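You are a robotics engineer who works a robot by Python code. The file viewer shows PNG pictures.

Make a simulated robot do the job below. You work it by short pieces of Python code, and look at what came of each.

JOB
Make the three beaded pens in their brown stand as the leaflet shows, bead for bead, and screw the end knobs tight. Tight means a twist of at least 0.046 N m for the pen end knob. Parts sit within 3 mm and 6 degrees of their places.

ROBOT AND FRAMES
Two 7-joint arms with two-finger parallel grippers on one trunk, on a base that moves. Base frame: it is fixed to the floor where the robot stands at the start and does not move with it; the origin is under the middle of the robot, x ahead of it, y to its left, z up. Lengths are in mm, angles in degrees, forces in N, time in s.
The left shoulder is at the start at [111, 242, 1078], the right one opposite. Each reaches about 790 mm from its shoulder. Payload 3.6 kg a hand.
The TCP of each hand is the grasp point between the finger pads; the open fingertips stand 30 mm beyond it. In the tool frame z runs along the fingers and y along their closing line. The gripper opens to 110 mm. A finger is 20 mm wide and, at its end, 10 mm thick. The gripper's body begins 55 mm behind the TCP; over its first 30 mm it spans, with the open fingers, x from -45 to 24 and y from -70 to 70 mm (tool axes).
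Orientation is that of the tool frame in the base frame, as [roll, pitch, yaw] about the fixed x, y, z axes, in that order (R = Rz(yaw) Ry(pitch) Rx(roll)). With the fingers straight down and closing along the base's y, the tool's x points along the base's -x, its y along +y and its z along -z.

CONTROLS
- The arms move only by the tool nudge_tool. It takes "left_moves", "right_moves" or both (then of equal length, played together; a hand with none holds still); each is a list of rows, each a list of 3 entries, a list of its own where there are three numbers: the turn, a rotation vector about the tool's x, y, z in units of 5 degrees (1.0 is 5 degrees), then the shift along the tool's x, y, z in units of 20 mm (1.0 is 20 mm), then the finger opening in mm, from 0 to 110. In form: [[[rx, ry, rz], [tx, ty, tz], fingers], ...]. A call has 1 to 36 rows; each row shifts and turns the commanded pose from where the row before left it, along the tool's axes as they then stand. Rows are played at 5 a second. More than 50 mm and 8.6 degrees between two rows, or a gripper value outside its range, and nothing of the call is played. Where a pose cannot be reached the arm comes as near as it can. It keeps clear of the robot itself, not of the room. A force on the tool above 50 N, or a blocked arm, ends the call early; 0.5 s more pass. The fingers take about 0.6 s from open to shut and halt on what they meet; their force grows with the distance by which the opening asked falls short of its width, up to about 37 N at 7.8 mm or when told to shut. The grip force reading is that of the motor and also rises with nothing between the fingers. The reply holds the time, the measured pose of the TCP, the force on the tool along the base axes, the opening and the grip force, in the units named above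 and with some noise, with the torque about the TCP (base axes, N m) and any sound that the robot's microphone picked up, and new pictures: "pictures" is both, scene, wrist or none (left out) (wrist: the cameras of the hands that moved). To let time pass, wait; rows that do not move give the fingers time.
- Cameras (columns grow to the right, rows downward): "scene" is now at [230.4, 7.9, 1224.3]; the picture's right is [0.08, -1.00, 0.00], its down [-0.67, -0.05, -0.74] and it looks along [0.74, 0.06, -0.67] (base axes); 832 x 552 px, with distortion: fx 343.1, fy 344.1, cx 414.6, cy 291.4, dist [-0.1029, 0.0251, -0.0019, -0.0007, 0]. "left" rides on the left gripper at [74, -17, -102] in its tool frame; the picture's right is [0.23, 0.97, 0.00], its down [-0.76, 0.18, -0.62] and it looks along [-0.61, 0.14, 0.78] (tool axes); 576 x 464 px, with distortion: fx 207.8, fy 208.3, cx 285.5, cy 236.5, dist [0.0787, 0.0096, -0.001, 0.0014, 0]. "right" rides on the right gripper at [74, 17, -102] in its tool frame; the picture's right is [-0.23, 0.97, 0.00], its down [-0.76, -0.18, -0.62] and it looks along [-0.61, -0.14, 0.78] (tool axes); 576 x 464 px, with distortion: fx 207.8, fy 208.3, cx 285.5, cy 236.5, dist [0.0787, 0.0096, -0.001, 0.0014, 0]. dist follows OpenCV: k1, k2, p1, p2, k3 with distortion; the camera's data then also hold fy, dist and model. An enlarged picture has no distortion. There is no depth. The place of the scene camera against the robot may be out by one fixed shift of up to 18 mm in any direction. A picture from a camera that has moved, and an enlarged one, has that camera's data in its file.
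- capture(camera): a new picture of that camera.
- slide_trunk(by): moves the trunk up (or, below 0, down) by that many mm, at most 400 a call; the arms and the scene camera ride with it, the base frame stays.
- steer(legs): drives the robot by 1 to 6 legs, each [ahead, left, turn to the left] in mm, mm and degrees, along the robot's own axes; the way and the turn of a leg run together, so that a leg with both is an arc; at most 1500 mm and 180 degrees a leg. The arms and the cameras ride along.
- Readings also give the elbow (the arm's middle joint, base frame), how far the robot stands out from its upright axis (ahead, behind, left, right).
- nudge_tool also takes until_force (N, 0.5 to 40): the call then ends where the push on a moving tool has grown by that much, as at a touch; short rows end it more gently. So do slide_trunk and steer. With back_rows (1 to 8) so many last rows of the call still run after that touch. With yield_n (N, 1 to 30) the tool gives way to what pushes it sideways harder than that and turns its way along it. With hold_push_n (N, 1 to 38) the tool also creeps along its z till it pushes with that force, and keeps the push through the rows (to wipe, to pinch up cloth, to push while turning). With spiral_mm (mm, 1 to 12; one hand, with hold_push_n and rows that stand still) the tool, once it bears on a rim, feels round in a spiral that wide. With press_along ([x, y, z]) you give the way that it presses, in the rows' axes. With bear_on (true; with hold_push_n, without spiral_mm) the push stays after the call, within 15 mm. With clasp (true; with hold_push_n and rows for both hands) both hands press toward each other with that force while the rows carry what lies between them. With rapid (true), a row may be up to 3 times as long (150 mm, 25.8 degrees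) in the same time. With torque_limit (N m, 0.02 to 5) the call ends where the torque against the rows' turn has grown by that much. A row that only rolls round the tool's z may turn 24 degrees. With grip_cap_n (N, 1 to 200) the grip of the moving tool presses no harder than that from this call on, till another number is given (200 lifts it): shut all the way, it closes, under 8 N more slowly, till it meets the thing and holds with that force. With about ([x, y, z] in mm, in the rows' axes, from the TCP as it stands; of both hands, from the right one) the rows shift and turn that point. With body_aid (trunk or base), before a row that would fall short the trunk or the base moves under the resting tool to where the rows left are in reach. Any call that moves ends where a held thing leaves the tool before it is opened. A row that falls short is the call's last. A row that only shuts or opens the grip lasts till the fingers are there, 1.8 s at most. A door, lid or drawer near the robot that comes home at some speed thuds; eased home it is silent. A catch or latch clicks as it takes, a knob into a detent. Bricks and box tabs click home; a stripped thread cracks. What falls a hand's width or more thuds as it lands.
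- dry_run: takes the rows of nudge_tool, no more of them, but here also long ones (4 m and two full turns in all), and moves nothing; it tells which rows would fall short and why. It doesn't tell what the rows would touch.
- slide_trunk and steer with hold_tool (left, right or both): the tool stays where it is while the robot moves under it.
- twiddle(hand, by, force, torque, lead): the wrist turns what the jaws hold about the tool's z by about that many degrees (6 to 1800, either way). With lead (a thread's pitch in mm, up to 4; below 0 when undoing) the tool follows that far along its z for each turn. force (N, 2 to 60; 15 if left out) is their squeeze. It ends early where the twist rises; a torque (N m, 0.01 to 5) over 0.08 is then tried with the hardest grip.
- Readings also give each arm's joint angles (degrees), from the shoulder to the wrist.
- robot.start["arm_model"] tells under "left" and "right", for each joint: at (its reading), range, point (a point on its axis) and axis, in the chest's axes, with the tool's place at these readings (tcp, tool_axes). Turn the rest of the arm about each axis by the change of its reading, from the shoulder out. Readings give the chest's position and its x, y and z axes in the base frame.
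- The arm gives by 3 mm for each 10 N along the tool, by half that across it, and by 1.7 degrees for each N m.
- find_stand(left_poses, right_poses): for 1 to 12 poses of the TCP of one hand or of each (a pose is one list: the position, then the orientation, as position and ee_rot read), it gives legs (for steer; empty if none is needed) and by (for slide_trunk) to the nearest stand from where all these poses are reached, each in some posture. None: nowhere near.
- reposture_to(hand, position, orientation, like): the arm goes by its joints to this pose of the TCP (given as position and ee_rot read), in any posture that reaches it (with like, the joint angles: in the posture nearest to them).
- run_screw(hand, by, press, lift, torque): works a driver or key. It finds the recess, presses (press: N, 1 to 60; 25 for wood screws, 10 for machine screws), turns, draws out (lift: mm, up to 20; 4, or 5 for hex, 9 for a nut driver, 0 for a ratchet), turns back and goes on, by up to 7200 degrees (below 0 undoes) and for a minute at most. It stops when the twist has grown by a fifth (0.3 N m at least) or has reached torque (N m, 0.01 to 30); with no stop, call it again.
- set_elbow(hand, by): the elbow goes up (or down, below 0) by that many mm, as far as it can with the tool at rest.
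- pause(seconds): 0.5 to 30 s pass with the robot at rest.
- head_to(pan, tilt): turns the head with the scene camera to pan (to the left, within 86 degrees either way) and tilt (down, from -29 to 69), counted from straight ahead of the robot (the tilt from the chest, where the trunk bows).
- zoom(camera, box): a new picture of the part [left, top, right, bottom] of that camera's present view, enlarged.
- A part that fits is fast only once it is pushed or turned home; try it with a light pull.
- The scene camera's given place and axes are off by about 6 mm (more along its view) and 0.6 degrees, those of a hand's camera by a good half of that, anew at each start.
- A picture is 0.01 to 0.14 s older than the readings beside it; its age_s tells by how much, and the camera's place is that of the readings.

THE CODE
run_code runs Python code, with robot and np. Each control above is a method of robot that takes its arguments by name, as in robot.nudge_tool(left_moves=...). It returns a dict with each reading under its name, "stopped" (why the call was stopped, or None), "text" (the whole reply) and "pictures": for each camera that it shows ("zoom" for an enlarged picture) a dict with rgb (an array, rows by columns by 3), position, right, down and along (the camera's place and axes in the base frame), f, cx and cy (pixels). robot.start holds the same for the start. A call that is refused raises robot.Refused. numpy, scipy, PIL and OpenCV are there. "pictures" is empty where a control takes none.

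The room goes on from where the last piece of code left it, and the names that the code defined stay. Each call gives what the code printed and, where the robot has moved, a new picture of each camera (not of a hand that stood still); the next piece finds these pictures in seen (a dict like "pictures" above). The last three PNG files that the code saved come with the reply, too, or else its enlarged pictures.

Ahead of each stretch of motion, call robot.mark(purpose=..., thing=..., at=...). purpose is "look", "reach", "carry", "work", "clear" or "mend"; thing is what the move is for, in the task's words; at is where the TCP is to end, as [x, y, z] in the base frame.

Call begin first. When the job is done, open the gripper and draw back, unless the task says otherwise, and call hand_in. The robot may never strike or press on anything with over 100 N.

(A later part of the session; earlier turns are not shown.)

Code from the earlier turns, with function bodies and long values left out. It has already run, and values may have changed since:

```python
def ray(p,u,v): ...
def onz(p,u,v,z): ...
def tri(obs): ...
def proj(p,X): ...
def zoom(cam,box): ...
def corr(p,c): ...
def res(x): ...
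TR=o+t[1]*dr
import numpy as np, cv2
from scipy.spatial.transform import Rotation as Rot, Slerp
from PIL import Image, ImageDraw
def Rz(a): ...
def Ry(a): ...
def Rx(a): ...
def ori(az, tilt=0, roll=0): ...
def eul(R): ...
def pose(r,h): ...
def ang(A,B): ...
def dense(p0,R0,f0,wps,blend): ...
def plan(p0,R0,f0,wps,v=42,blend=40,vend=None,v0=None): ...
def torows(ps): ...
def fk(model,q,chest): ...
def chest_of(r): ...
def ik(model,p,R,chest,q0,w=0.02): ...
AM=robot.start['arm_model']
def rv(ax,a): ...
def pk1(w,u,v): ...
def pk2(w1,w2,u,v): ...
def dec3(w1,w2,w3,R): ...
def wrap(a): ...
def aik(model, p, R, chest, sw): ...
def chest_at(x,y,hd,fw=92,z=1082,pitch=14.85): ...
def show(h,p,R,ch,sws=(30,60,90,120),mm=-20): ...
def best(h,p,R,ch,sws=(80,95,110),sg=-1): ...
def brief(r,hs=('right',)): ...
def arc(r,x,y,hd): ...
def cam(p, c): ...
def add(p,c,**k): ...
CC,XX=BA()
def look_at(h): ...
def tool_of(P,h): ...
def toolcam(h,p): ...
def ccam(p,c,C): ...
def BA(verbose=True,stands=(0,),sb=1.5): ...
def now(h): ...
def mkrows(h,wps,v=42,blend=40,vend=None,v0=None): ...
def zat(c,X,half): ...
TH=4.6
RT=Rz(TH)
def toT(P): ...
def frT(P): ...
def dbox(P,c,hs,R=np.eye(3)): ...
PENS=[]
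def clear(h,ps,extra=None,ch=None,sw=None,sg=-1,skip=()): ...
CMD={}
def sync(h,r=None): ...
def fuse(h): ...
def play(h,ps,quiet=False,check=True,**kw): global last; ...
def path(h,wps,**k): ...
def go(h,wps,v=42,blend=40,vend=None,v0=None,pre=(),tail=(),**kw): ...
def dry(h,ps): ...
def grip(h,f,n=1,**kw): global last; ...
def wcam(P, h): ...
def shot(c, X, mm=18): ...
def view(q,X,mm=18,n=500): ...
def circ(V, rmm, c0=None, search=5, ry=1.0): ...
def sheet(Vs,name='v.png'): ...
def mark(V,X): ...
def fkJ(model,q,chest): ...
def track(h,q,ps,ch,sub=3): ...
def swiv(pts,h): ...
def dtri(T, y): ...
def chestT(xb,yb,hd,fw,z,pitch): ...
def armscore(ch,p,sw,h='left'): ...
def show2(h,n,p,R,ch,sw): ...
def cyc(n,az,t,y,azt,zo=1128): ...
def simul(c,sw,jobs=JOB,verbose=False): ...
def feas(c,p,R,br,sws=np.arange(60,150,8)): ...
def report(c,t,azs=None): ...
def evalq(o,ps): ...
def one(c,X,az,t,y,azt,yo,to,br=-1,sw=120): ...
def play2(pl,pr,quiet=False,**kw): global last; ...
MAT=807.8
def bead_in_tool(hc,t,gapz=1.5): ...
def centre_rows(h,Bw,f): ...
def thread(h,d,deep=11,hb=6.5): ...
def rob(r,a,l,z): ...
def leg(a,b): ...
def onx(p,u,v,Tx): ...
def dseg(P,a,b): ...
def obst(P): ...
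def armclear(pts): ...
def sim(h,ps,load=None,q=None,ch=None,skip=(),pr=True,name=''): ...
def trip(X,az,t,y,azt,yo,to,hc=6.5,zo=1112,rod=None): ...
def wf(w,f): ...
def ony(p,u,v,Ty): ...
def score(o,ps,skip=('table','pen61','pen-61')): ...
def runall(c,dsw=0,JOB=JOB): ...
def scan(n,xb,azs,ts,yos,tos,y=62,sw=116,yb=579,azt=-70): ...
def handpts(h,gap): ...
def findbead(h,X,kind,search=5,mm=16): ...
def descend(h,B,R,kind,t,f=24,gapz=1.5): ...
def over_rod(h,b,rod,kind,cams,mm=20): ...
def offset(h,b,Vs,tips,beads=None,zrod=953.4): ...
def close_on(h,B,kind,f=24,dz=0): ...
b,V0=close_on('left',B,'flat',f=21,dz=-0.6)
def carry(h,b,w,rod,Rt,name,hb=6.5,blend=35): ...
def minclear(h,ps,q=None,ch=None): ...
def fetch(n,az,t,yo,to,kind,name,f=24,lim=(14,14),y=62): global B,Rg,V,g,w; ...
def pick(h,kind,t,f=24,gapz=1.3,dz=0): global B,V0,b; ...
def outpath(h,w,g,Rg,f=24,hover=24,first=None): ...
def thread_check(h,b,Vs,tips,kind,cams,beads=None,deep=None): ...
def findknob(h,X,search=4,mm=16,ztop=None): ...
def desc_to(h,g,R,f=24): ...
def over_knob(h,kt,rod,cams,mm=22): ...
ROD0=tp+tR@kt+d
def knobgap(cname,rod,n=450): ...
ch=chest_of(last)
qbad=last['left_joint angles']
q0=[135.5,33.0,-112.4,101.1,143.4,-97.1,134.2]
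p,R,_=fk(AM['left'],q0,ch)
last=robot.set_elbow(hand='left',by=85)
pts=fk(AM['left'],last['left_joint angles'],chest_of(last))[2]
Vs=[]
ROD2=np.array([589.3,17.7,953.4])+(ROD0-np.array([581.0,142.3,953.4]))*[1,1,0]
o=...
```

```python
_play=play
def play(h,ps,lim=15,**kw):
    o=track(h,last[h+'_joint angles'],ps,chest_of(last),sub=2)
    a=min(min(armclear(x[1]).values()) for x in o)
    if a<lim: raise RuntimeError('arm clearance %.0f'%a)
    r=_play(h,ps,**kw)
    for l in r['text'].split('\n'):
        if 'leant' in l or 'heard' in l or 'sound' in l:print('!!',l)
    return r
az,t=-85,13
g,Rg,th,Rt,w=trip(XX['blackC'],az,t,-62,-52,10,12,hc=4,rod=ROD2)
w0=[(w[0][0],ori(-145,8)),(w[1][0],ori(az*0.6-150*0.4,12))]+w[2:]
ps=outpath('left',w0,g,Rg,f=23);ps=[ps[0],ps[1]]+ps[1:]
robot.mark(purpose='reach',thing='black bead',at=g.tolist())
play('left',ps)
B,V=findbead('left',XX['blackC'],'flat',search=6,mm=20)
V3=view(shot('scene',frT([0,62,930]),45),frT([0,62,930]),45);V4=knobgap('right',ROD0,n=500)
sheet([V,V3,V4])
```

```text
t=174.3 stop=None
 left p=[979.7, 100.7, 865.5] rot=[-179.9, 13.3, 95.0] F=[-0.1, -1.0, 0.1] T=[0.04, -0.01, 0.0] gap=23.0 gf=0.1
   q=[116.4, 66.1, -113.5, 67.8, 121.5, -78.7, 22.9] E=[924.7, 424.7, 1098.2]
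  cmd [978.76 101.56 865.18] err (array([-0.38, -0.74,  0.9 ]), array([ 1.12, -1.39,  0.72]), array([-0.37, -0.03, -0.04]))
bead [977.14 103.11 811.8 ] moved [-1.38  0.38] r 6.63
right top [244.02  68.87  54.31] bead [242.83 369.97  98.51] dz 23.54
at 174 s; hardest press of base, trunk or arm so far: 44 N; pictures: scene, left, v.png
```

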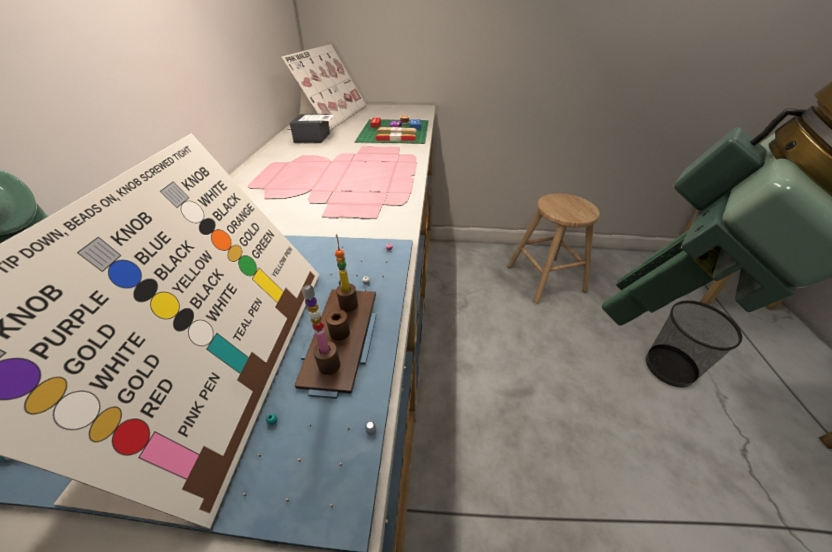

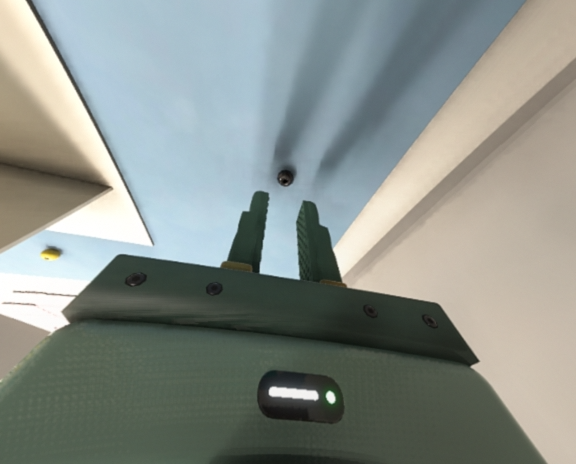

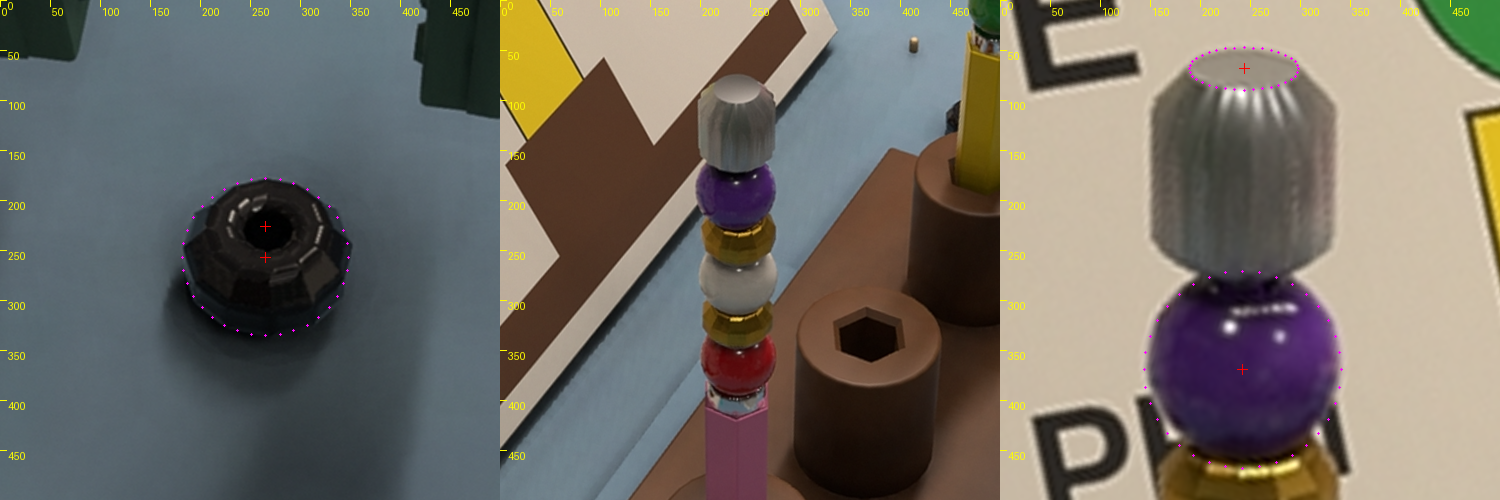

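```python
pick('left','flat',t,f=23,gapz=0.7)
carry('left',b,w,ROD2,ori(-54,t),'black bead',hb=6)
Vs=over_rod('left',b,ROD2,'flat',('left','scene','right'));sheet(Vs)
```

```text
t=176.3 stop=None
 left p=[977.2, 101.8, 842.3] rot=[-179.9, 13.3, 95.0] F=[0.2, -0.1, 0.0] T=[0.03, -0.02, 0.02] gap=23.0 gf=0.1
   q=[116.0, 65.7, -117.6, 68.3, 121.2, -73.3, 21.2] E=[923.8, 422.6, 1094.1]
  cmd [977.16 103.09 840.37] err (array([ 0.11,  0.61, -0.01]), array([ 0.07, -1.43,  2.32]), array([-0.35, -0.11,  0.1 ]))
bead [977.2  103.43 811.8 ] moved [0.06 0.32] r 6.65
off [ 6.81  0.06 27.75] gap 13.2 gf 14.1 F [0.5, 0.2, 0.8]
bead [977.28 103.78 811.8 ] moved [0.08 0.35] r 6.59
in tool [ 7.05 -0.03 28.11]
 left 19 rows; arm {'leaf': 46} err 0.0 sw 124 [135, 17, -122, 72, 139, -92, 105] {'load-pen-61': (9.1, 18), 'hand-pen-61': (13.4, 18), 'load-table': (15.9, 0), 'hand-table': (20.2, 0), 'load-leaf': (29.3, 9), 'hand-leaf': (30.8, 9)}
t=182.2 stop=None
 left p=[588.3, 15.7, 1000.0] rot=[179.6, 12.9, 125.9] F=[-0.4, 0.9, -0.6] T=[-0.01, 0.01, 0.03] gap=13.2 gf=14.2
   q=[130.3, 18.8, -113.0, 71.1, 135.2, -99.8, 109.9] E=[738.6, 279.9, 1195.2]
  cmd [588.61  16.04 999.83] err (array([-2.26, -0.56, -0.56]), array([-0.6 , -0.44,  0.12]), array([ 0.33, -0.28, -0.07]))
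left bead px [251.9  175.54  86.66]
scene bead px [260.77 144.4   85.64]
right bead px [239.06 115.17  60.15]
at 182 s; hardest press of base, trunk or arm so far: 44 N; pictures: scene, left, v.png
```

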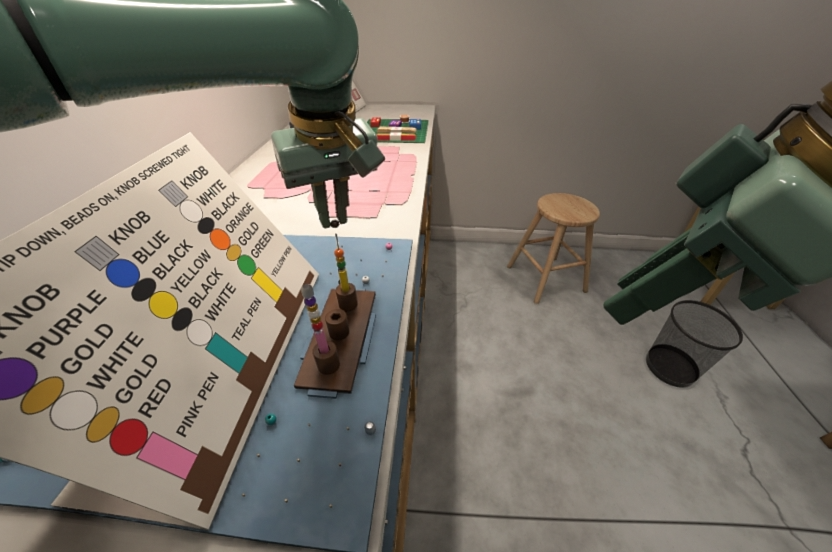

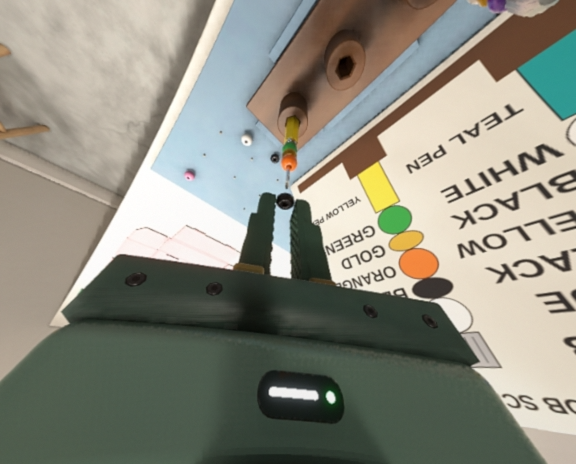

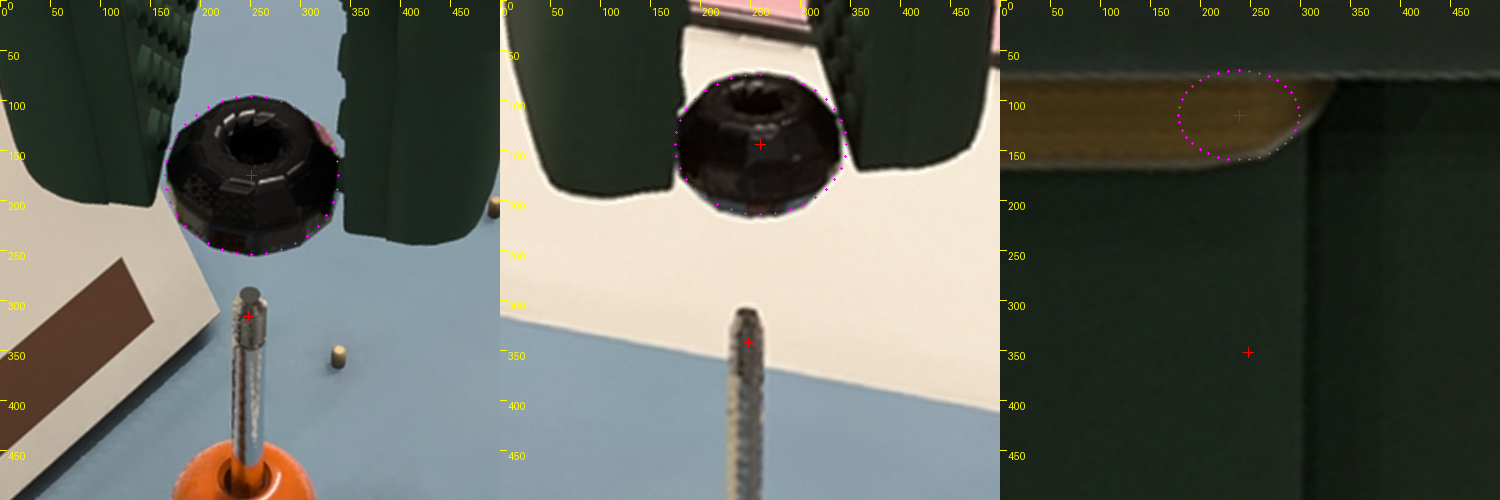

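```python
ROD2=thread_check('left',b,Vs[:2],[(250,295),(247,312)],'flat',('left','scene'))
```

```text
d [  1.46  -1.02 -16.61] res [-0.15 -0.16  0.18  0.11] hand only [  1.68  -1.46 -17.46] rod [589.75  15.48 954.24]
t=184.1 stop=None
 left p=[590.0, 15.1, 974.2] rot=[179.6, 12.9, 125.9] F=[0.2, 0.3, 0.5] T=[0.0, 0.0, -0.02] gap=13.2 gf=14.6
   q=[127.9, 19.5, -113.4, 72.7, 131.8, -96.9, 110.0] E=[739.5, 275.4, 1185.1]
  cmd [589.88  15.06 974.14] err (array([-1.89,  0.35, -0.76]), array([-0.07,  0.08, -0.02]), array([ 0.27, -0.26, -0.07]))
at 184 s; hardest press of base, trunk or arm so far: 44 N; pictures: scene, left, v.png
```

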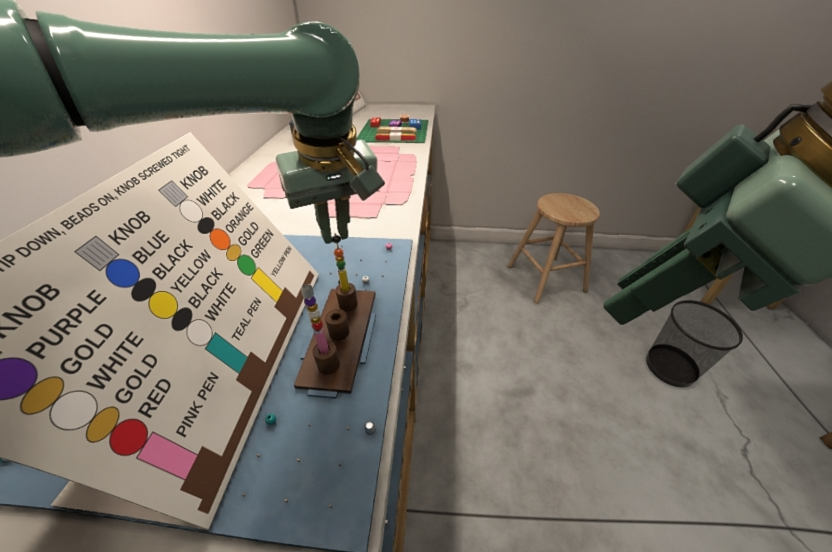

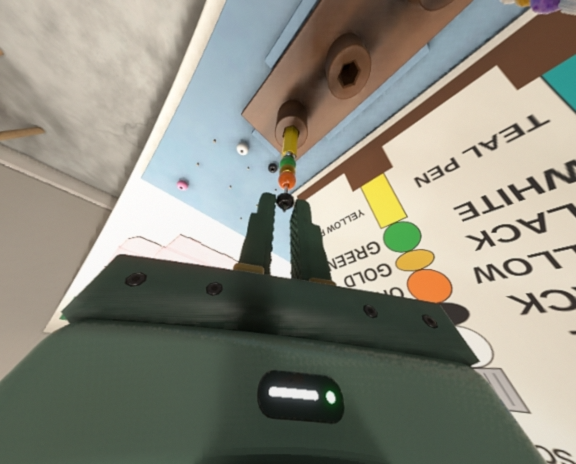

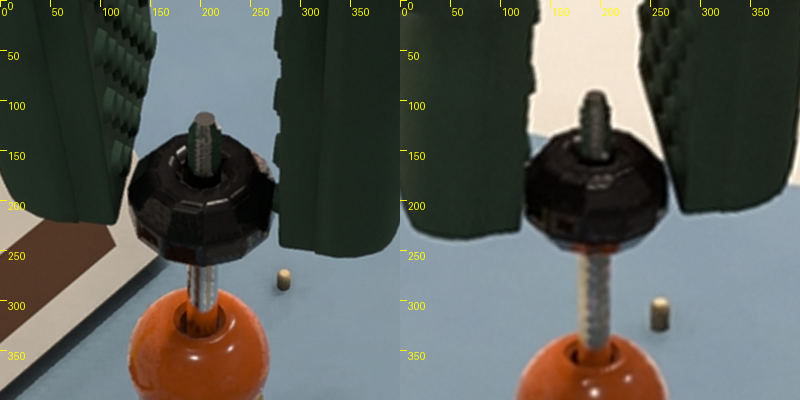

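```python
for az,t in[(0,0),(0,10),(25,0),(25,12),(25,22),(-40,0),(-40,10),(40,15)]:
    g,Rg,th,Rt,w=trip(XX['whiteC'],az,t,-62,-54,10,10,rod=ROD2)
    ps=outpath('left',w,g,Rg,f=22)+[(g,Rg,22)];n1=len(ps)
    ps+=plan(g,Rg,13,wf(w[::-1],13)+[(th+[0,0,12],Rt,13),(th,Rt,13),(th-[0,0,28],Rt,13)])[1:]
    o=sim('left',ps,skip=('table','pen61','pen-61'),name=str((az,t)));print('    at pick',np.round(o[n1-2][0]),np.round(toT(o[n1-2][1][3])))
```

```text
(0, 0) left 44 rows; arm {'leaf': 52, 'handle': 17} err 0.0 sw 114 [125, 17, -114, 61, 147, -103, 102] {'hand-leaf': (30.1, 27)}
    at pick [ 160.  105. -142.  102.  117. -117.  127.] [ 400.  485. 1010.]
(0, 10) left 43 rows; arm {'leaf': 52, 'handle': 18} err 0.0 sw 116 [128, 19, -115, 71, 135, -96, 107] {'hand-leaf': (14.2, 26)}
    at pick [ 161.  106. -143.  109.  108. -119.  133.] [ 398.  488. 1004.]
(25, 0) left 45 rows; arm {'leaf': 52, 'handle': 20} err 0.2 sw 115 [125, 17, -114, 61, 147, -103, 102] {'hand-leaf': (30.5, 35)}
    at pick [ 170.  109. -147.  102.  118. -124.  155.] [394. 482. 988.]
(25, 12) left 45 rows; arm {'leaf': 43, 'handle': 20} err 0.0 sw 110 [125, 21, -109, 73, 130, -100, 112] {'hand-leaf': (21.2, 16)}
    at pick [ 160.  100. -147.  106.  111. -119.  161.] [ 404.  471. 1029.]
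(25, 22) left 45 rows; arm {'leaf': 47, 'handle': 40} err 5.8 sw 113 [128, 21, -112, 82, 120, -96, 119] {'hand-leaf': (13.5, 16)}
    at pick [ 118.   92. -114.  109.  107. -115.  168.] [ 406.  448. 1069.]
(-40, 0) left 44 rows; arm {'leaf': 51, 'handle': 17} err 0.0 sw 113 [125, 18, -113, 61, 147, -103, 103] {'hand-leaf': (30.6, 34)}
    at pick [ 145.  101. -131.  102.  117. -109.   84.] [ 404.  486. 1036.]
(-40, 10) left 43 rows; arm {'leaf': 50, 'handle': 15} err 0.0 sw 114 [127, 20, -113, 71, 135, -97, 108] {'hand-leaf': (29.1, 15)}
    at pick [ 147.  108. -131.  110.  105. -107.   86.] [ 398.  509. 1012.]
(40, 15) left 47 rows; arm {'leaf': 21, 'handle': 49} err 99.4 sw 96 [-53, 147, 87, 91, 133, -120, 127] {'hand-leaf': (30.5, 37)}
    at pick [  19.   98.  -20.  104.  115. -101.  171.] [ 404.  442. 1109.]
at 184 s; hardest press of base, trunk or arm so far: 44 N; pictures: none, as the robot has not moved
```

```python
PENS[:]=[61.8,-61.8]
c0=chest_of(last);tp,tR=CMD['left']
TT=np.array([1008.0,343.0,814.0]);taz=np.degrees(np.arctan2(339.93-343.42,899.37-1008.2));print(taz)
def pen_grasp(tip,az,a):
    # az: heading from tip to rod
    R=ori(az,-a);ar=np.radians(a);zc=814.0-(MAT+1.3)
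    xc=-30*np.sin(ar)+10*np.cos(ar)+(zc*np.tan(ar)-min(zc/np.tan(ar),20*np.cos(ar)))/2
    g=tip+Rz(az)@[64-xc,0,0];g[2]=MAT+1.3+30*np.cos(ar)+10*np.sin(ar);return g,R
for dx in(-50,-80):
    c=(c0[0]+RT@[dx,0,0],c0[1]);sh=RT@[dx,0,0]
    q=track('left',last['left_joint angles'],plan(tp,tR,23,[(tp+[0,0,55],tR,23)]),c0)[-1][0];p=tp+[0,0,55]+sh
    for az,t in[(-30,0)]:
        g,Rg,th,Rt,w=trip(XX['whiteC'],az,t,-62,-54,30,10,rod=ROD2)
        ps=plan(p,tR,22,wf(w,22)+[(g,Rg,22)])
        ps+=plan(g,Rg,13,wf(w[::-1],13)+[(th+[0,0,12],Rt,13),(th,Rt,13),(th-[0,0,28],Rt,13)])[1:]
        o=sim('left',ps,q=q,ch=c,skip=('table','pen61','pen-61'),name=str((dx,az,t)))
    q=o[-1][0];p=th-[0,0,28]
    for a in(20,28):
        g,Rg=pen_grasp(TT,taz,a)
        wp=[(p+[0,0,45],Rt,24),(frT([150,20,1140]),ori(-90,8),24),(frT([345,50,1140]),ori(-135,0),24),(g+[0,-50,130],ori(taz+10,-a*0.5),24),(g+[0,0,40],Rg,24),(g,Rg,24)]
        o=sim('left',plan(p,Rt,24,wp),q=q,ch=c,skip=('pen61','pen-61'),name='pen a=%d'%a)
```

```text
-178.163247569281
(-50, -30, 0) left 42 rows; arm {} err 0.0 sw 111 [125, 24, -112, 64, 145, -104, 99] {'hand-leaf': (30.4, 32)}
pen a=20 left 23 rows; arm {'leaf': 24, 'rib': 51} err 0.0 sw 85 [135, 108, -124, 118, 98, -114, -42] {'hand-table': (1.3, 22), 'wrist-leaf': (21.2, 20), 'hand-leaf': (31.5, 8)}
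pen a=28 left 23 rows; arm {'leaf': 4, 'rib': 27} err 0.0 sw 88 [133, 106, -126, 123, 91, -116, -35] {'wrist-leaf': (-7.5, 20), 'hand-table': (1.3, 22), 'wrist-rib': (28.9, 22), 'hand-leaf': (31.5, 8), 'hand-rib': (37.9, 22)}
(-80, -30, 0) left 42 rows; arm {} err 0.0 sw 110 [125, 28, -112, 64, 145, -105, 97] {'hand-leaf': (30.4, 32)}
pen a=20 left 23 rows; arm {'leaf': 24, 'rib': 51} err 0.0 sw 95 [109, 105, -104, 113, 96, -101, -50] {'hand-table': (1.3, 22), 'wrist-leaf': (21.2, 20), 'hand-leaf': (31.5, 8)}
pen a=28 left 23 rows; arm {'leaf': 4, 'rib': 27} err 0.0 sw 97 [107, 104, -105, 117, 88, -103, -43] {'wrist-leaf': (-7.5, 20), 'hand-table': (1.3, 22), 'wrist-rib': (28.9, 22), 'hand-leaf': (31.5, 8), 'hand-rib': (37.9, 22)}
at 184 s; hardest press of base, trunk or arm so far: 44 N; pictures: none, as the robot has not moved
```

```python
tp,tR=CMD['left']
robot.mark(purpose='clear',thing='black bead',at=(tp+[0,0,60]).tolist())
go_ps=[(tp,tR,0)]+plan(tp,tR,22,[(tp+[0,0,40],tR,22),(tp+[25,0,80],tR,22)],blend=15)
play('left',go_ps)
robot.mark(purpose='reach',thing='white bead',at=np.r_[XX['whiteC'][:2],840].tolist())
last=robot.steer(legs=[[0,-50,0]]);print(last['stopped'],last['robot x, y, heading'])
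sync('left');sync('right')
az,t=-30,0
g,Rg,th,Rt,w=trip(XX['whiteC'],az,t,-62,-54,30,10,rod=ROD2)
ps=path('left',wf(w[:-1],22)+[(g+[0,0,50],Rg,22),(g+[0,0,24],Rg,22)],blend=35)
sim('left',ps+[(g,Rg,22)]);a,c=minclear('left',ps+[(g,Rg,22)]);assert a>30 and c>20
play('left',ps)
B,V=findbead('left',XX['whiteC'],'round',search=6,mm=20)
V3=view(shot('scene',frT([0,-62,920]),45),frT([0,-62,920]),45)
TPa=shot('left',TT-[45,0,0],60)
Image.fromarray(TPa['rgb']).save('a.png');sheet([V,V3])
```

```text
t=185.9 stop=None
 left p=[615.2, 14.3, 1055.7] rot=[179.8, 13.0, 125.8] F=[-0.4, -0.3, 0.2] T=[0.01, -0.01, -0.01] gap=22.1 gf=0.1
   q=[134.5, 20.5, -111.5, 66.9, 140.8, -107.3, 107.4] E=[744.4, 291.2, 1217.8]
  cmd [ 614.9    14.97 1054.31] err (array([-0.12, -0.15,  0.12]), array([ 0.32, -0.76,  1.56]), array([-0.11,  0.02, -0.05]))
None [341.8, 643.2, -85.6]
 left 21 rows; arm {} err 0.0 sw 87 [146, 100, -132, 91, 118, -107, 83] {'hand-table': (1.5, 20), 'hand-leaf': (30.8, 7)}
t=191.3 stop=None
 left p=[981.4, 309.5, 864.4] rot=[179.9, 0.2, 150.0] F=[0.3, -0.5, 0.4] T=[-0.03, 0.02, 0.0] gap=22.1 gf=0.2
   q=[137.3, 99.1, -120.6, 91.7, 121.4, -111.6, 85.7] E=[898.1, 588.2, 1049.4]
  cmd [981.72 309.04 863.39] err (array([-1.85, -0.17, -0.73]), array([-1.04,  0.56,  1.1 ]), array([ 0.05, -0.07, -0.04]))
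bead [982.73 309.6  814.3 ] moved [0.29 0.66] r 7.20
at 191 s; hardest press of base, trunk or arm so far: 44 N; pictures: scene, right, left, a.png, v.png
```

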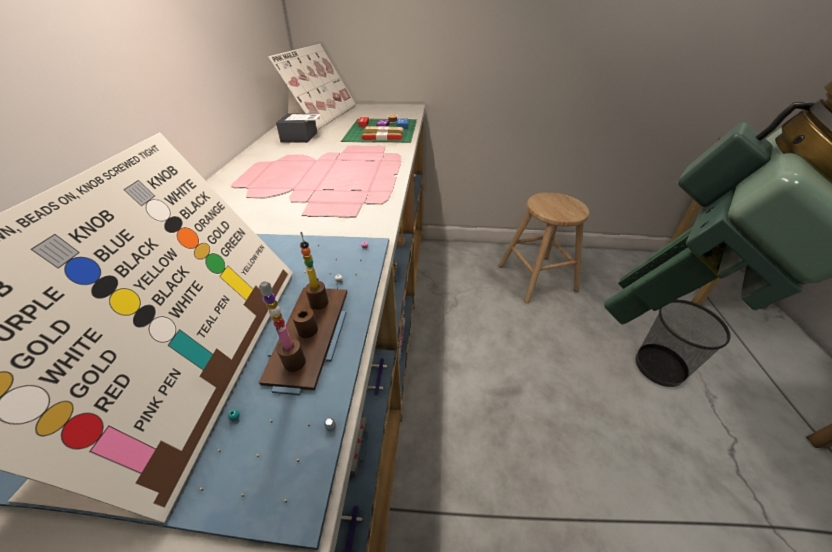

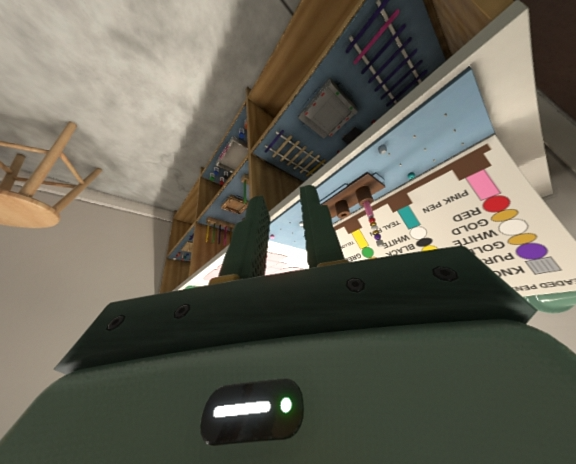

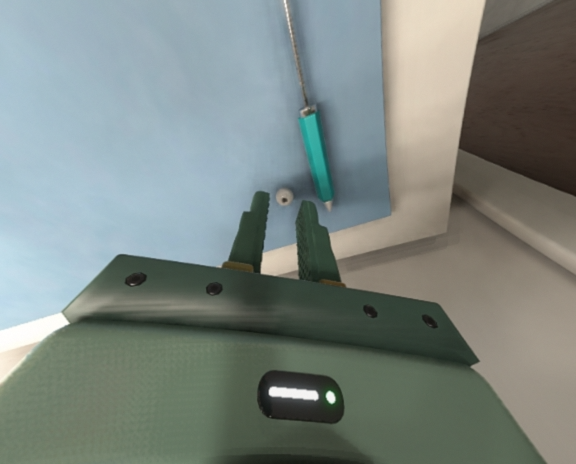

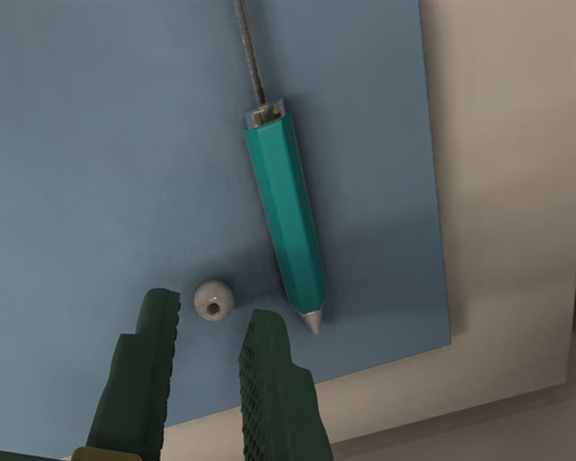

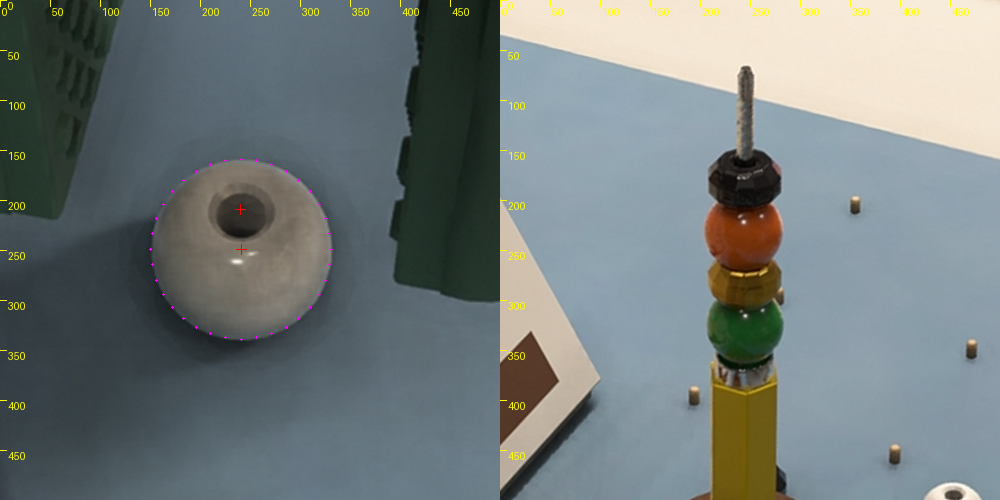

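```python
A=[onz(TPa,u,v,814) for u,v in[(316,334),(266,112),(239,0)]];print(A)
TT=A[0];dd=A[2]-A[0];taz=np.degrees(np.arctan2(dd[1],dd[0]));print(taz,np.cross(dd/np.linalg.norm(dd),B-TT)[2])
pick('left','round',t,f=21,gapz=1.5)
carry('left',b,w,ROD2,ori(-50,t),'white bead')
Vs=over_rod('left',b,ROD2,'round',('left','scene','right'));sheet(Vs)
```

```text
[array([1007.74,  342.48,  814.  ]), array([930.58, 341.21, 814.  ]), array([904.82, 340.37, 814.  ])]
-178.8281837445903 32.359723696071256
t=193.1 stop=None
 left p=[983.5, 308.9, 839.5] rot=[179.9, 0.1, 150.0] F=[0.3, -0.4, 0.0] T=[0.01, -0.01, 0.03] gap=21.4 gf=0.0
   q=[135.4, 98.7, -123.6, 90.9, 118.4, -104.8, 82.2] E=[898.3, 583.9, 1052.8]
  cmd [982.55 309.47 839.35] err (array([-1.87, -0.07,  0.08]), array([ 0.77, -0.7 ,  0.2 ]), array([ 0.07, -0.16, -0.02]))
bead [982.57 309.95 814.3 ] moved [-0.16  0.36] r 7.24
off [ 0.24  0.41 25.05] gap 13.6 gf 12.9 F [-0.6, -0.6, -0.2]
bead [982.84 309.57 814.3 ] moved [ 0.28 -0.38] r 7.20
in tool [ 0.07  0.02 25.18]
 left 21 rows; arm {} err 0.0 sw 105 [124, 24, -106, 61, 146, -113, 107] {'load-pen-61': (10.2, 20), 'hand-pen-61': (12.4, 20), 'load-table': (17.6, 0), 'hand-table': (19.7, 0), 'load-leaf': (30.2, 11), 'hand-leaf': (30.5, 11)}
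t=198.9 stop=None
 left p=[590.1, 14.3, 999.2] rot=[179.9, 0.0, 130.0] F=[-0.3, -0.2, -0.3] T=[0.0, 0.03, 0.0] gap=13.5 gf=13.1
   q=[125.5, 23.8, -107.5, 61.0, 147.0, -111.8, 106.9] E=[711.4, 277.1, 1170.5]
  cmd [589.78  15.33 997.77] err (array([-0.4 ,  0.32,  1.73]), array([ 0.32, -1.11,  1.78]), array([ 0.  , -0.15,  0.17]))
left bead px [250.32 186.38  94.45]
scene bead px [253.51 118.37  87.62]
right bead px [285.49 158.54  87.44]
at 199 s; hardest press of base, trunk or arm so far: 44 N; pictures: scene, left, v.png
```

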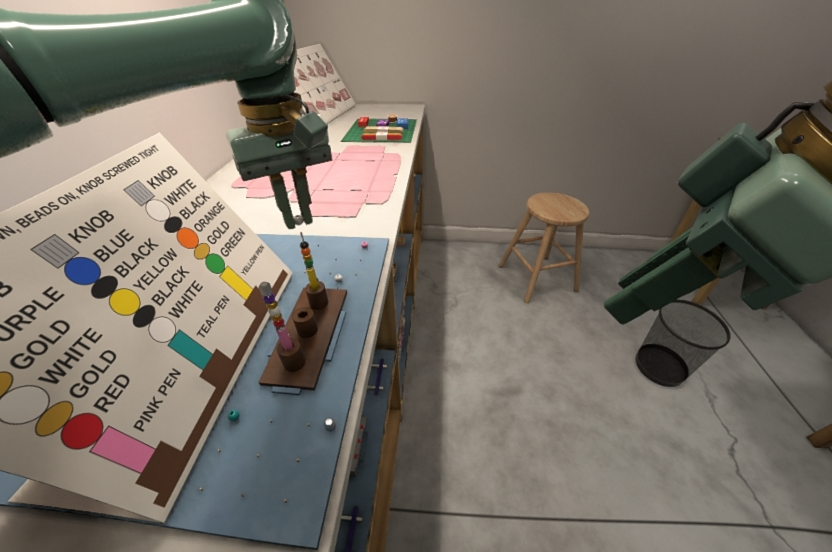

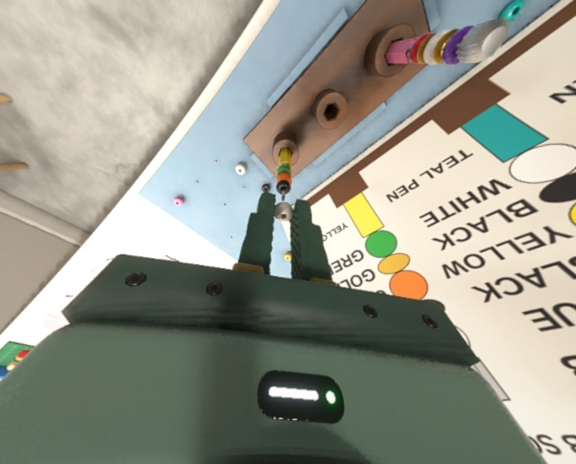

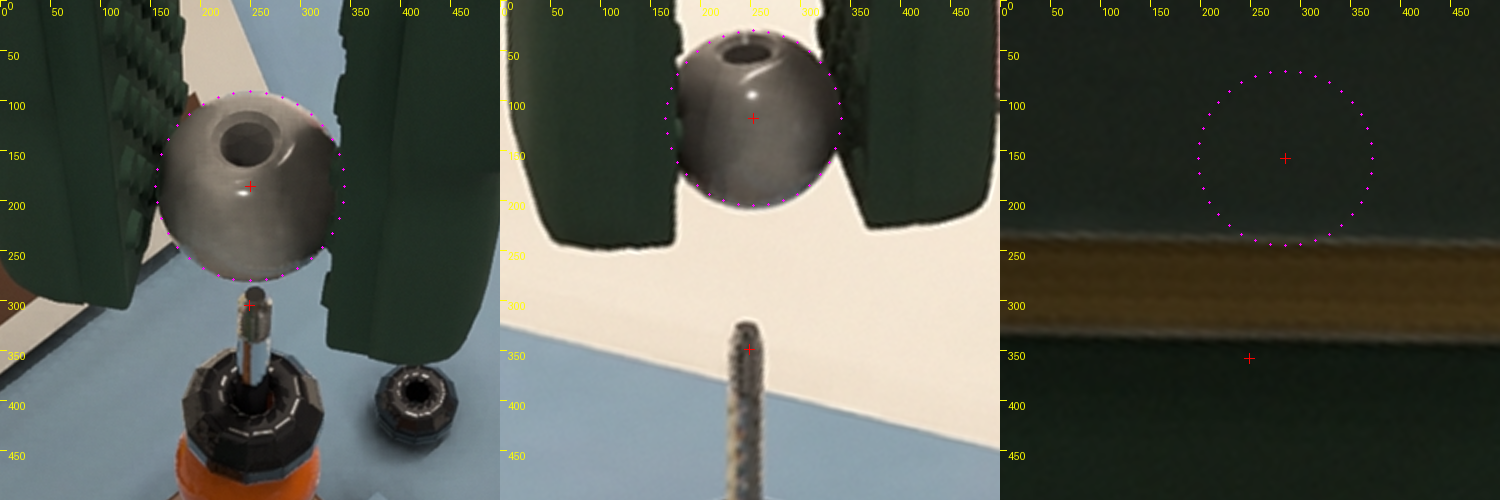

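```python
ROD2=thread_check('left',b,Vs[:2],[(255,295),(246,327)],'round',('left','scene'),beads=[(252,186.4),(256.5,118.4)],deep=9)
```

```text
d [  1.46  -1.26 -20.24] res [-0.19 -0.13  0.22  0.07] hand only [  0.77  -0.95 -19.2 ] rod [591.21  14.14 952.35]
t=200.8 stop=None
 left p=[591.6, 12.6, 970.7] rot=[179.9, 0.0, 130.0] F=[0.7, -0.8, 0.2] T=[-0.04, 0.01, 0.03] gap=13.5 gf=13.3
   q=[122.6, 24.9, -107.3, 62.9, 143.1, -108.0, 105.8] E=[715.1, 272.6, 1155.4]
  cmd [591.22  13.93 968.84] err (array([-0.57,  0.07,  0.95]), array([ 0.36, -1.47,  2.17]), array([ 0.02, -0.15,  0.02]))
at 201 s; hardest press of base, trunk or arm so far: 44 N; pictures: scene, left, v.png
```

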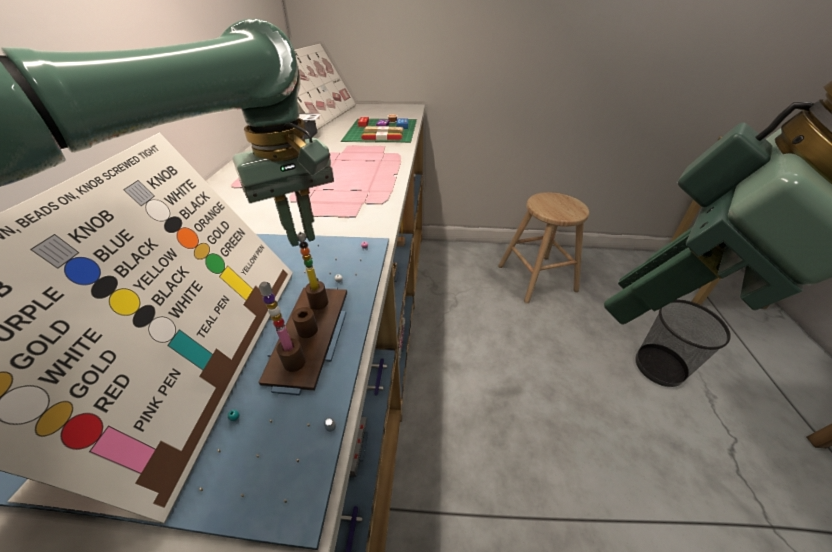

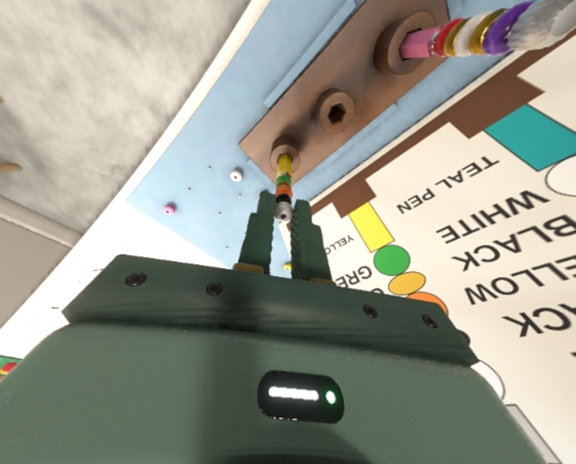

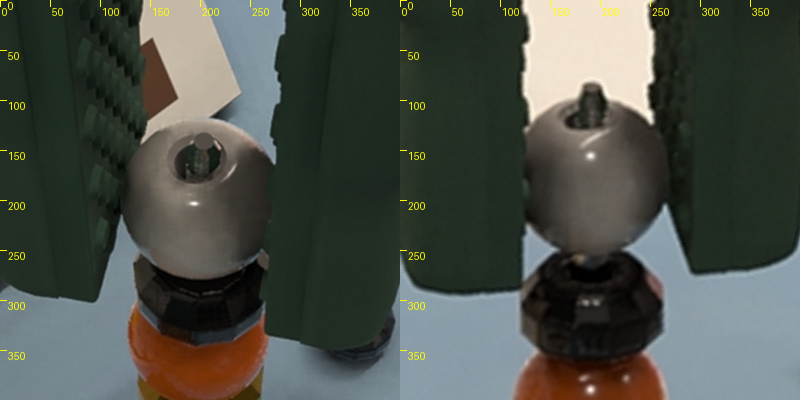

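```python
def bestq(h,p,R,c,sws=(75,90,105,120)):
    b=(-99,)
    for sw in sws:
        for q,m,E,W in aik(AM[h],p,R,c,sw):
            if q[5]<0 and q[0]>20:
                S=c[0]+c[1]@np.array(AM[h]['point'][1]);cl=min(armclear([S,S,S,E,W,W]).values());m=min(m,q[3]-20)
                if min(m*3,cl)>b[0]:b=(round(min(m*3,cl)),sw,round(m),round(cl),np.round(q).astype(int).tolist())
    return b
H1=frT([0,0,852]);Rins=ori(TH-30,70)
for hd,xb,yb in[(30,-400,-120),(30,-400,-190),(22,-388,-130),(38,-418,-170)]:
    c=chestT(xb,yb,hd,92,1082,14.85);print('stand',hd,xb,yb)
    for n,h,X,az,t in[('blackB','right',XX['blackB'],50,18),('knob2','right',XX['knob2'],20,10),('knob2v','right',XX['knob2'],20,0),('blue','right',XX['blue'],50,0),('white','right',XX['white'],60,0),('thr','right',frT([0,0,971]),60,0),('thr18','right',frT([0,0,971]),70,18),('ins','left',frT([0,0,880]),TH-30,70),('knobF','left',XX['knob'],20,0),('scrY','left',frT([0,-62,960]),20,0)]:
        R=ori(az,t);print('  ',n,bestq(h,X-R[:,2]*26,R,c))
```

```text
stand 30 -400 -120
   blackB (51, 75, 57, 51, [79, 55, -61, 77, 100, -91, 29])
   knob2 (74, 75, 25, 94, [89, 48, -66, 45, 102, -97, 38])
   knob2v (-99,)
   blue (37, 105, 30, 37, [119, 64, -117, 91, 122, -89, 36])
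   white (-10, 75, -3, 110, [72, 55, -68, 147, 121, -128, 108])
   thr (56, 105, 19, 142, [131, 32, -97, 121, 145, -103, 93])
   thr18 (25, 120, 8, 199, [151, 37, -115, 136, 124, -70, 76])
   ins (25, 120, 8, 107, [117, 12, -130, 136, 3, -69, 138])
   knobF (76, 120, 25, 168, [126, 19, -121, 119, 117, -71, 96])
   scrY (28, 105, 9, 190, [124, -14, -89, 85, 143, -107, 118])
stand 30 -400 -190
   blackB (54, 75, 51, 54, [85, 45, -67, 71, 99, -90, 34])
   knob2 (61, 120, 20, 94, [111, 38, -124, 40, 136, -77, 34])
   knob2v (-99,)
   blue (37, 120, 12, 37, [128, 49, -135, 87, 129, -77, 35])
   white (22, 75, 7, 104, [81, 41, -76, 137, 121, -126, 112])
   thr (59, 105, 20, 143, [128, 20, -95, 107, 144, -105, 93])
   thr18 (63, 75, 21, 99, [101, 24, -66, 123, 129, -128, 106])
   ins (24, 75, 8, 107, [72, 42, -85, 136, 23, -46, 66])
   knobF (82, 75, 27, 158, [84, 36, -75, 117, 119, -124, 106])
   scrY (62, 105, 21, 190, [124, -2, -91, 93, 143, -106, 113])
stand 22 -388 -130
   blackB (51, 75, 50, 51, [87, 41, -69, 70, 100, -90, 29])
   knob2 (41, 120, 14, 94, [108, 31, -122, 34, 139, -79, 28])
   knob2v (-99,)
   blue (37, 120, 15, 37, [126, 45, -132, 86, 130, -77, 30])
   white (11, 120, 4, 129, [131, 31, -127, 140, 106, -69, 88])
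   thr (58, 105, 19, 148, [128, 19, -93, 112, 145, -104, 91])
   thr18 (49, 120, 16, 199, [144, 25, -107, 128, 124, -71, 75])
   ins (-3, 120, -1, 107, [117, 22, -136, 145, 3, -79, 139])
   knobF (43, 120, 14, 168, [130, 32, -128, 130, 112, -69, 102])
   scrY (64, 105, 21, 190, [125, -1, -90, 99, 143, -105, 126])
stand 38 -418 -170
   blackB (52, 75, 56, 52, [76, 60, -56, 76, 100, -91, 31])
   knob2 (75, 75, 25, 94, [87, 55, -63, 45, 102, -98, 40])
   knob2v (-99,)
   blue (37, 105, 26, 37, [122, 70, -121, 91, 122, -89, 38])
   white (-3, 75, -1, 107, [69, 58, -64, 145, 121, -128, 110])
   thr (57, 105, 19, 141, [132, 36, -100, 118, 145, -104, 94])
   thr18 (34, 120, 11, 196, [153, 39, -120, 133, 124, -71, 77])
   ins (56, 120, 19, 107, [117, 13, -128, 125, -9, -48, 133])
   knobF (120, 90, 40, 168, [100, 20, -93, 104, 118, -104, 94])
   scrY (15, 105, 5, 190, [124, -18, -90, 75, 143, -109, 105])
at 201 s; hardest press of base, trunk or arm so far: 44 N; pictures: none, as the robot has not moved
```

```python
tp,tR=CMD['left'];a_=20
g,Rg=pen_grasp(TT,taz,a_);print(g,toT(g))
wp=[(tp+[0,0,45],tR,24),(frT([150,20,1140]),ori(-85,8),24),(frT([350,50,1140]),ori(-130,2),24),(g+[12,-50,130],ori(taz+12,-6),24),(g+[4,0,50],ori(taz,-13),24),(g+[0,0,24],ori(taz,-17),24)]
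ps=[(tp,tR,0)]+plan(tp,tR,24,wp,blend=35)
sim('left',ps+[(g,Rg,24)],skip=('pen61','pen-61'));a,c=minclear('left',ps+[(g,Rg,24)]);assert a>20 and c>20,(a,c)
robot.mark(purpose='reach',thing='teal pen',at=g.tolist())
play('left',ps)
TPb=shot('left',TT+Rz(taz)@[55,0,0],45);Image.fromarray(TPb['rgb']).save('a.png')
V3=view(shot('scene',frT([0,-62,920]),45),frT([0,-62,920]),45);sheet([V3])
```

```text
[937.05 341.03 840.71] [373.99 232.38 840.71]
 left 24 rows; arm {'leaf': 35, 'rib': 51} err 0.0 sw 94 [112, 105, -106, 119, 97, -104, -44] {'hand-table': (1.3, 23), 'wrist-leaf': (26.4, 23), 'hand-leaf': (33.1, 9)}
t=206.2 stop=None
 left p=[938.9, 340.7, 863.7] rot=[180.0, -16.9, 1.0] F=[-0.5, 0.4, -0.1] T=[-0.02, 0.0, 0.01] gap=23.5 gf=0.1
   q=[129.9, 107.4, -114.8, 117.4, 105.1, -116.2, -44.3] E=[890.9, 631.6, 1037.5]
  cmd [937.37 340.97 864.31] err (array([ 1.32, -0.23, -2.99]), array([ 1.85, -0.33, -1.01]), array([-0.04,  0.12, -0.29]))
at 206 s; hardest press of base, trunk or arm so far: 44 N; pictures: scene, left, a.png, v.png
```

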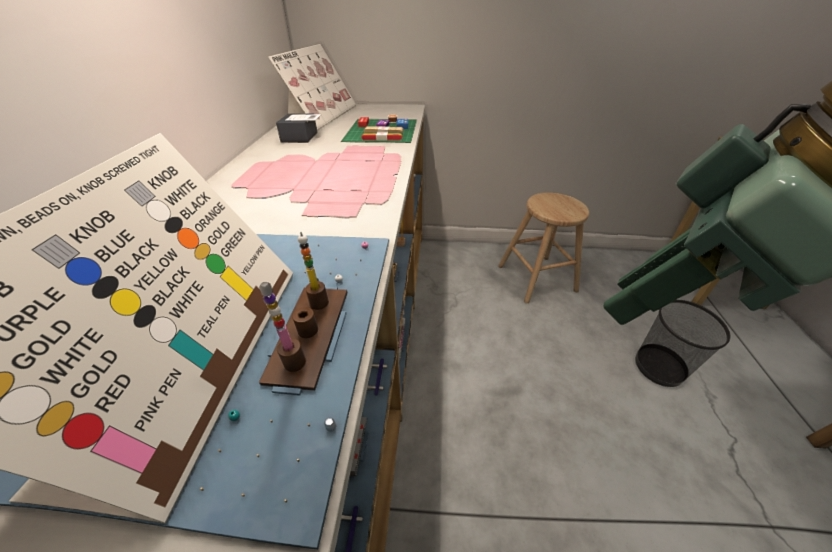

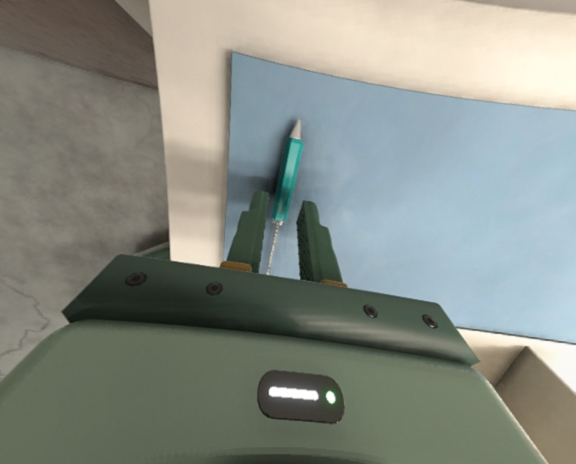

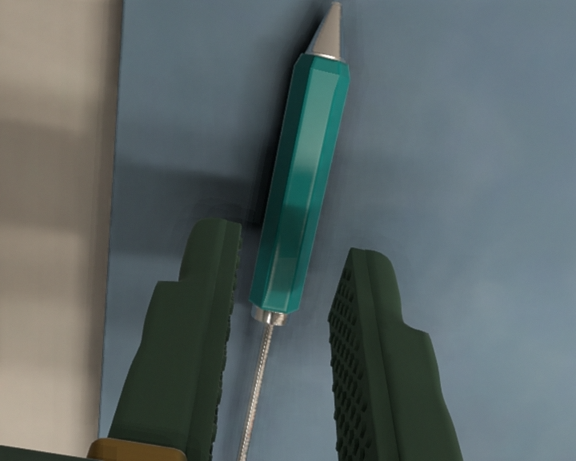

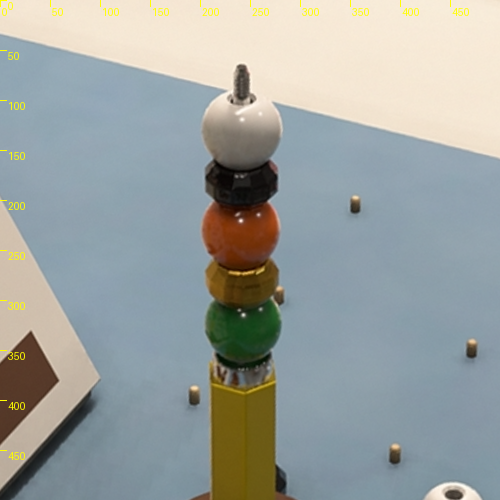

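```python
A=[onz(TPb,u,v,814) for u,v in[(337,2),(325,57),(270,321),(244,458)]];print(A)
dd=A[3]-A[1];taz2=np.degrees(np.arctan2(dd[1],dd[0]));TT2=A[2]-Rz(taz2)@[77.7,0,0];print(taz2,TT2)
g,Rg=pen_grasp(TT2,taz2,a_);g[2]+=0.4
p0,R0=CMD['left'];sl=Slerp([0,1],Rot.from_matrix([R0,Rg]))
ps=[(p0,R0,24)]+[(g+[0,0,z]+(p0-g)*[1,1,0]*k,sl(1-k).as_matrix(),24) for z,k in[(18,.55),(13,.15),(8.5,0),(4.5,0),(1.8,0),(0,0)]]
play('left',ps,until_force=3)
TPc=shot('left',TT2+Rz(taz2)@[50,0,0],42);Image.fromarray(TPc['rgb']).save('a.png')
```

```text
[array([1006.2 ,  342.25,  814.  ]), array([994.24, 342.05, 814.  ]), array([926.26, 340.2 , 814.  ]), array([882.13, 338.24, 814.  ])]
-178.05421360577262 [1003.92  342.84  814.  ]
t=208.3 stop=None
 left p=[932.7, 340.3, 842.0] rot=[-179.9, -19.6, 1.8] F=[0.2, 0.5, -0.2] T=[0.02, -0.02, 0.03] gap=23.5 gf=0.0
   q=[127.6, 106.2, -118.6, 118.9, 98.4, -111.4, -41.5] E=[891.6, 627.6, 1038.7]
  cmd [933.06 340.47 841.04] err (array([-1.4 ,  0.51, -1.57]), array([-0.55, -0.13,  0.89]), array([ 0.02,  0.5 , -0.12]))
at 208 s; hardest press of base, trunk or arm so far: 44 N; pictures: scene, left, a.png
```

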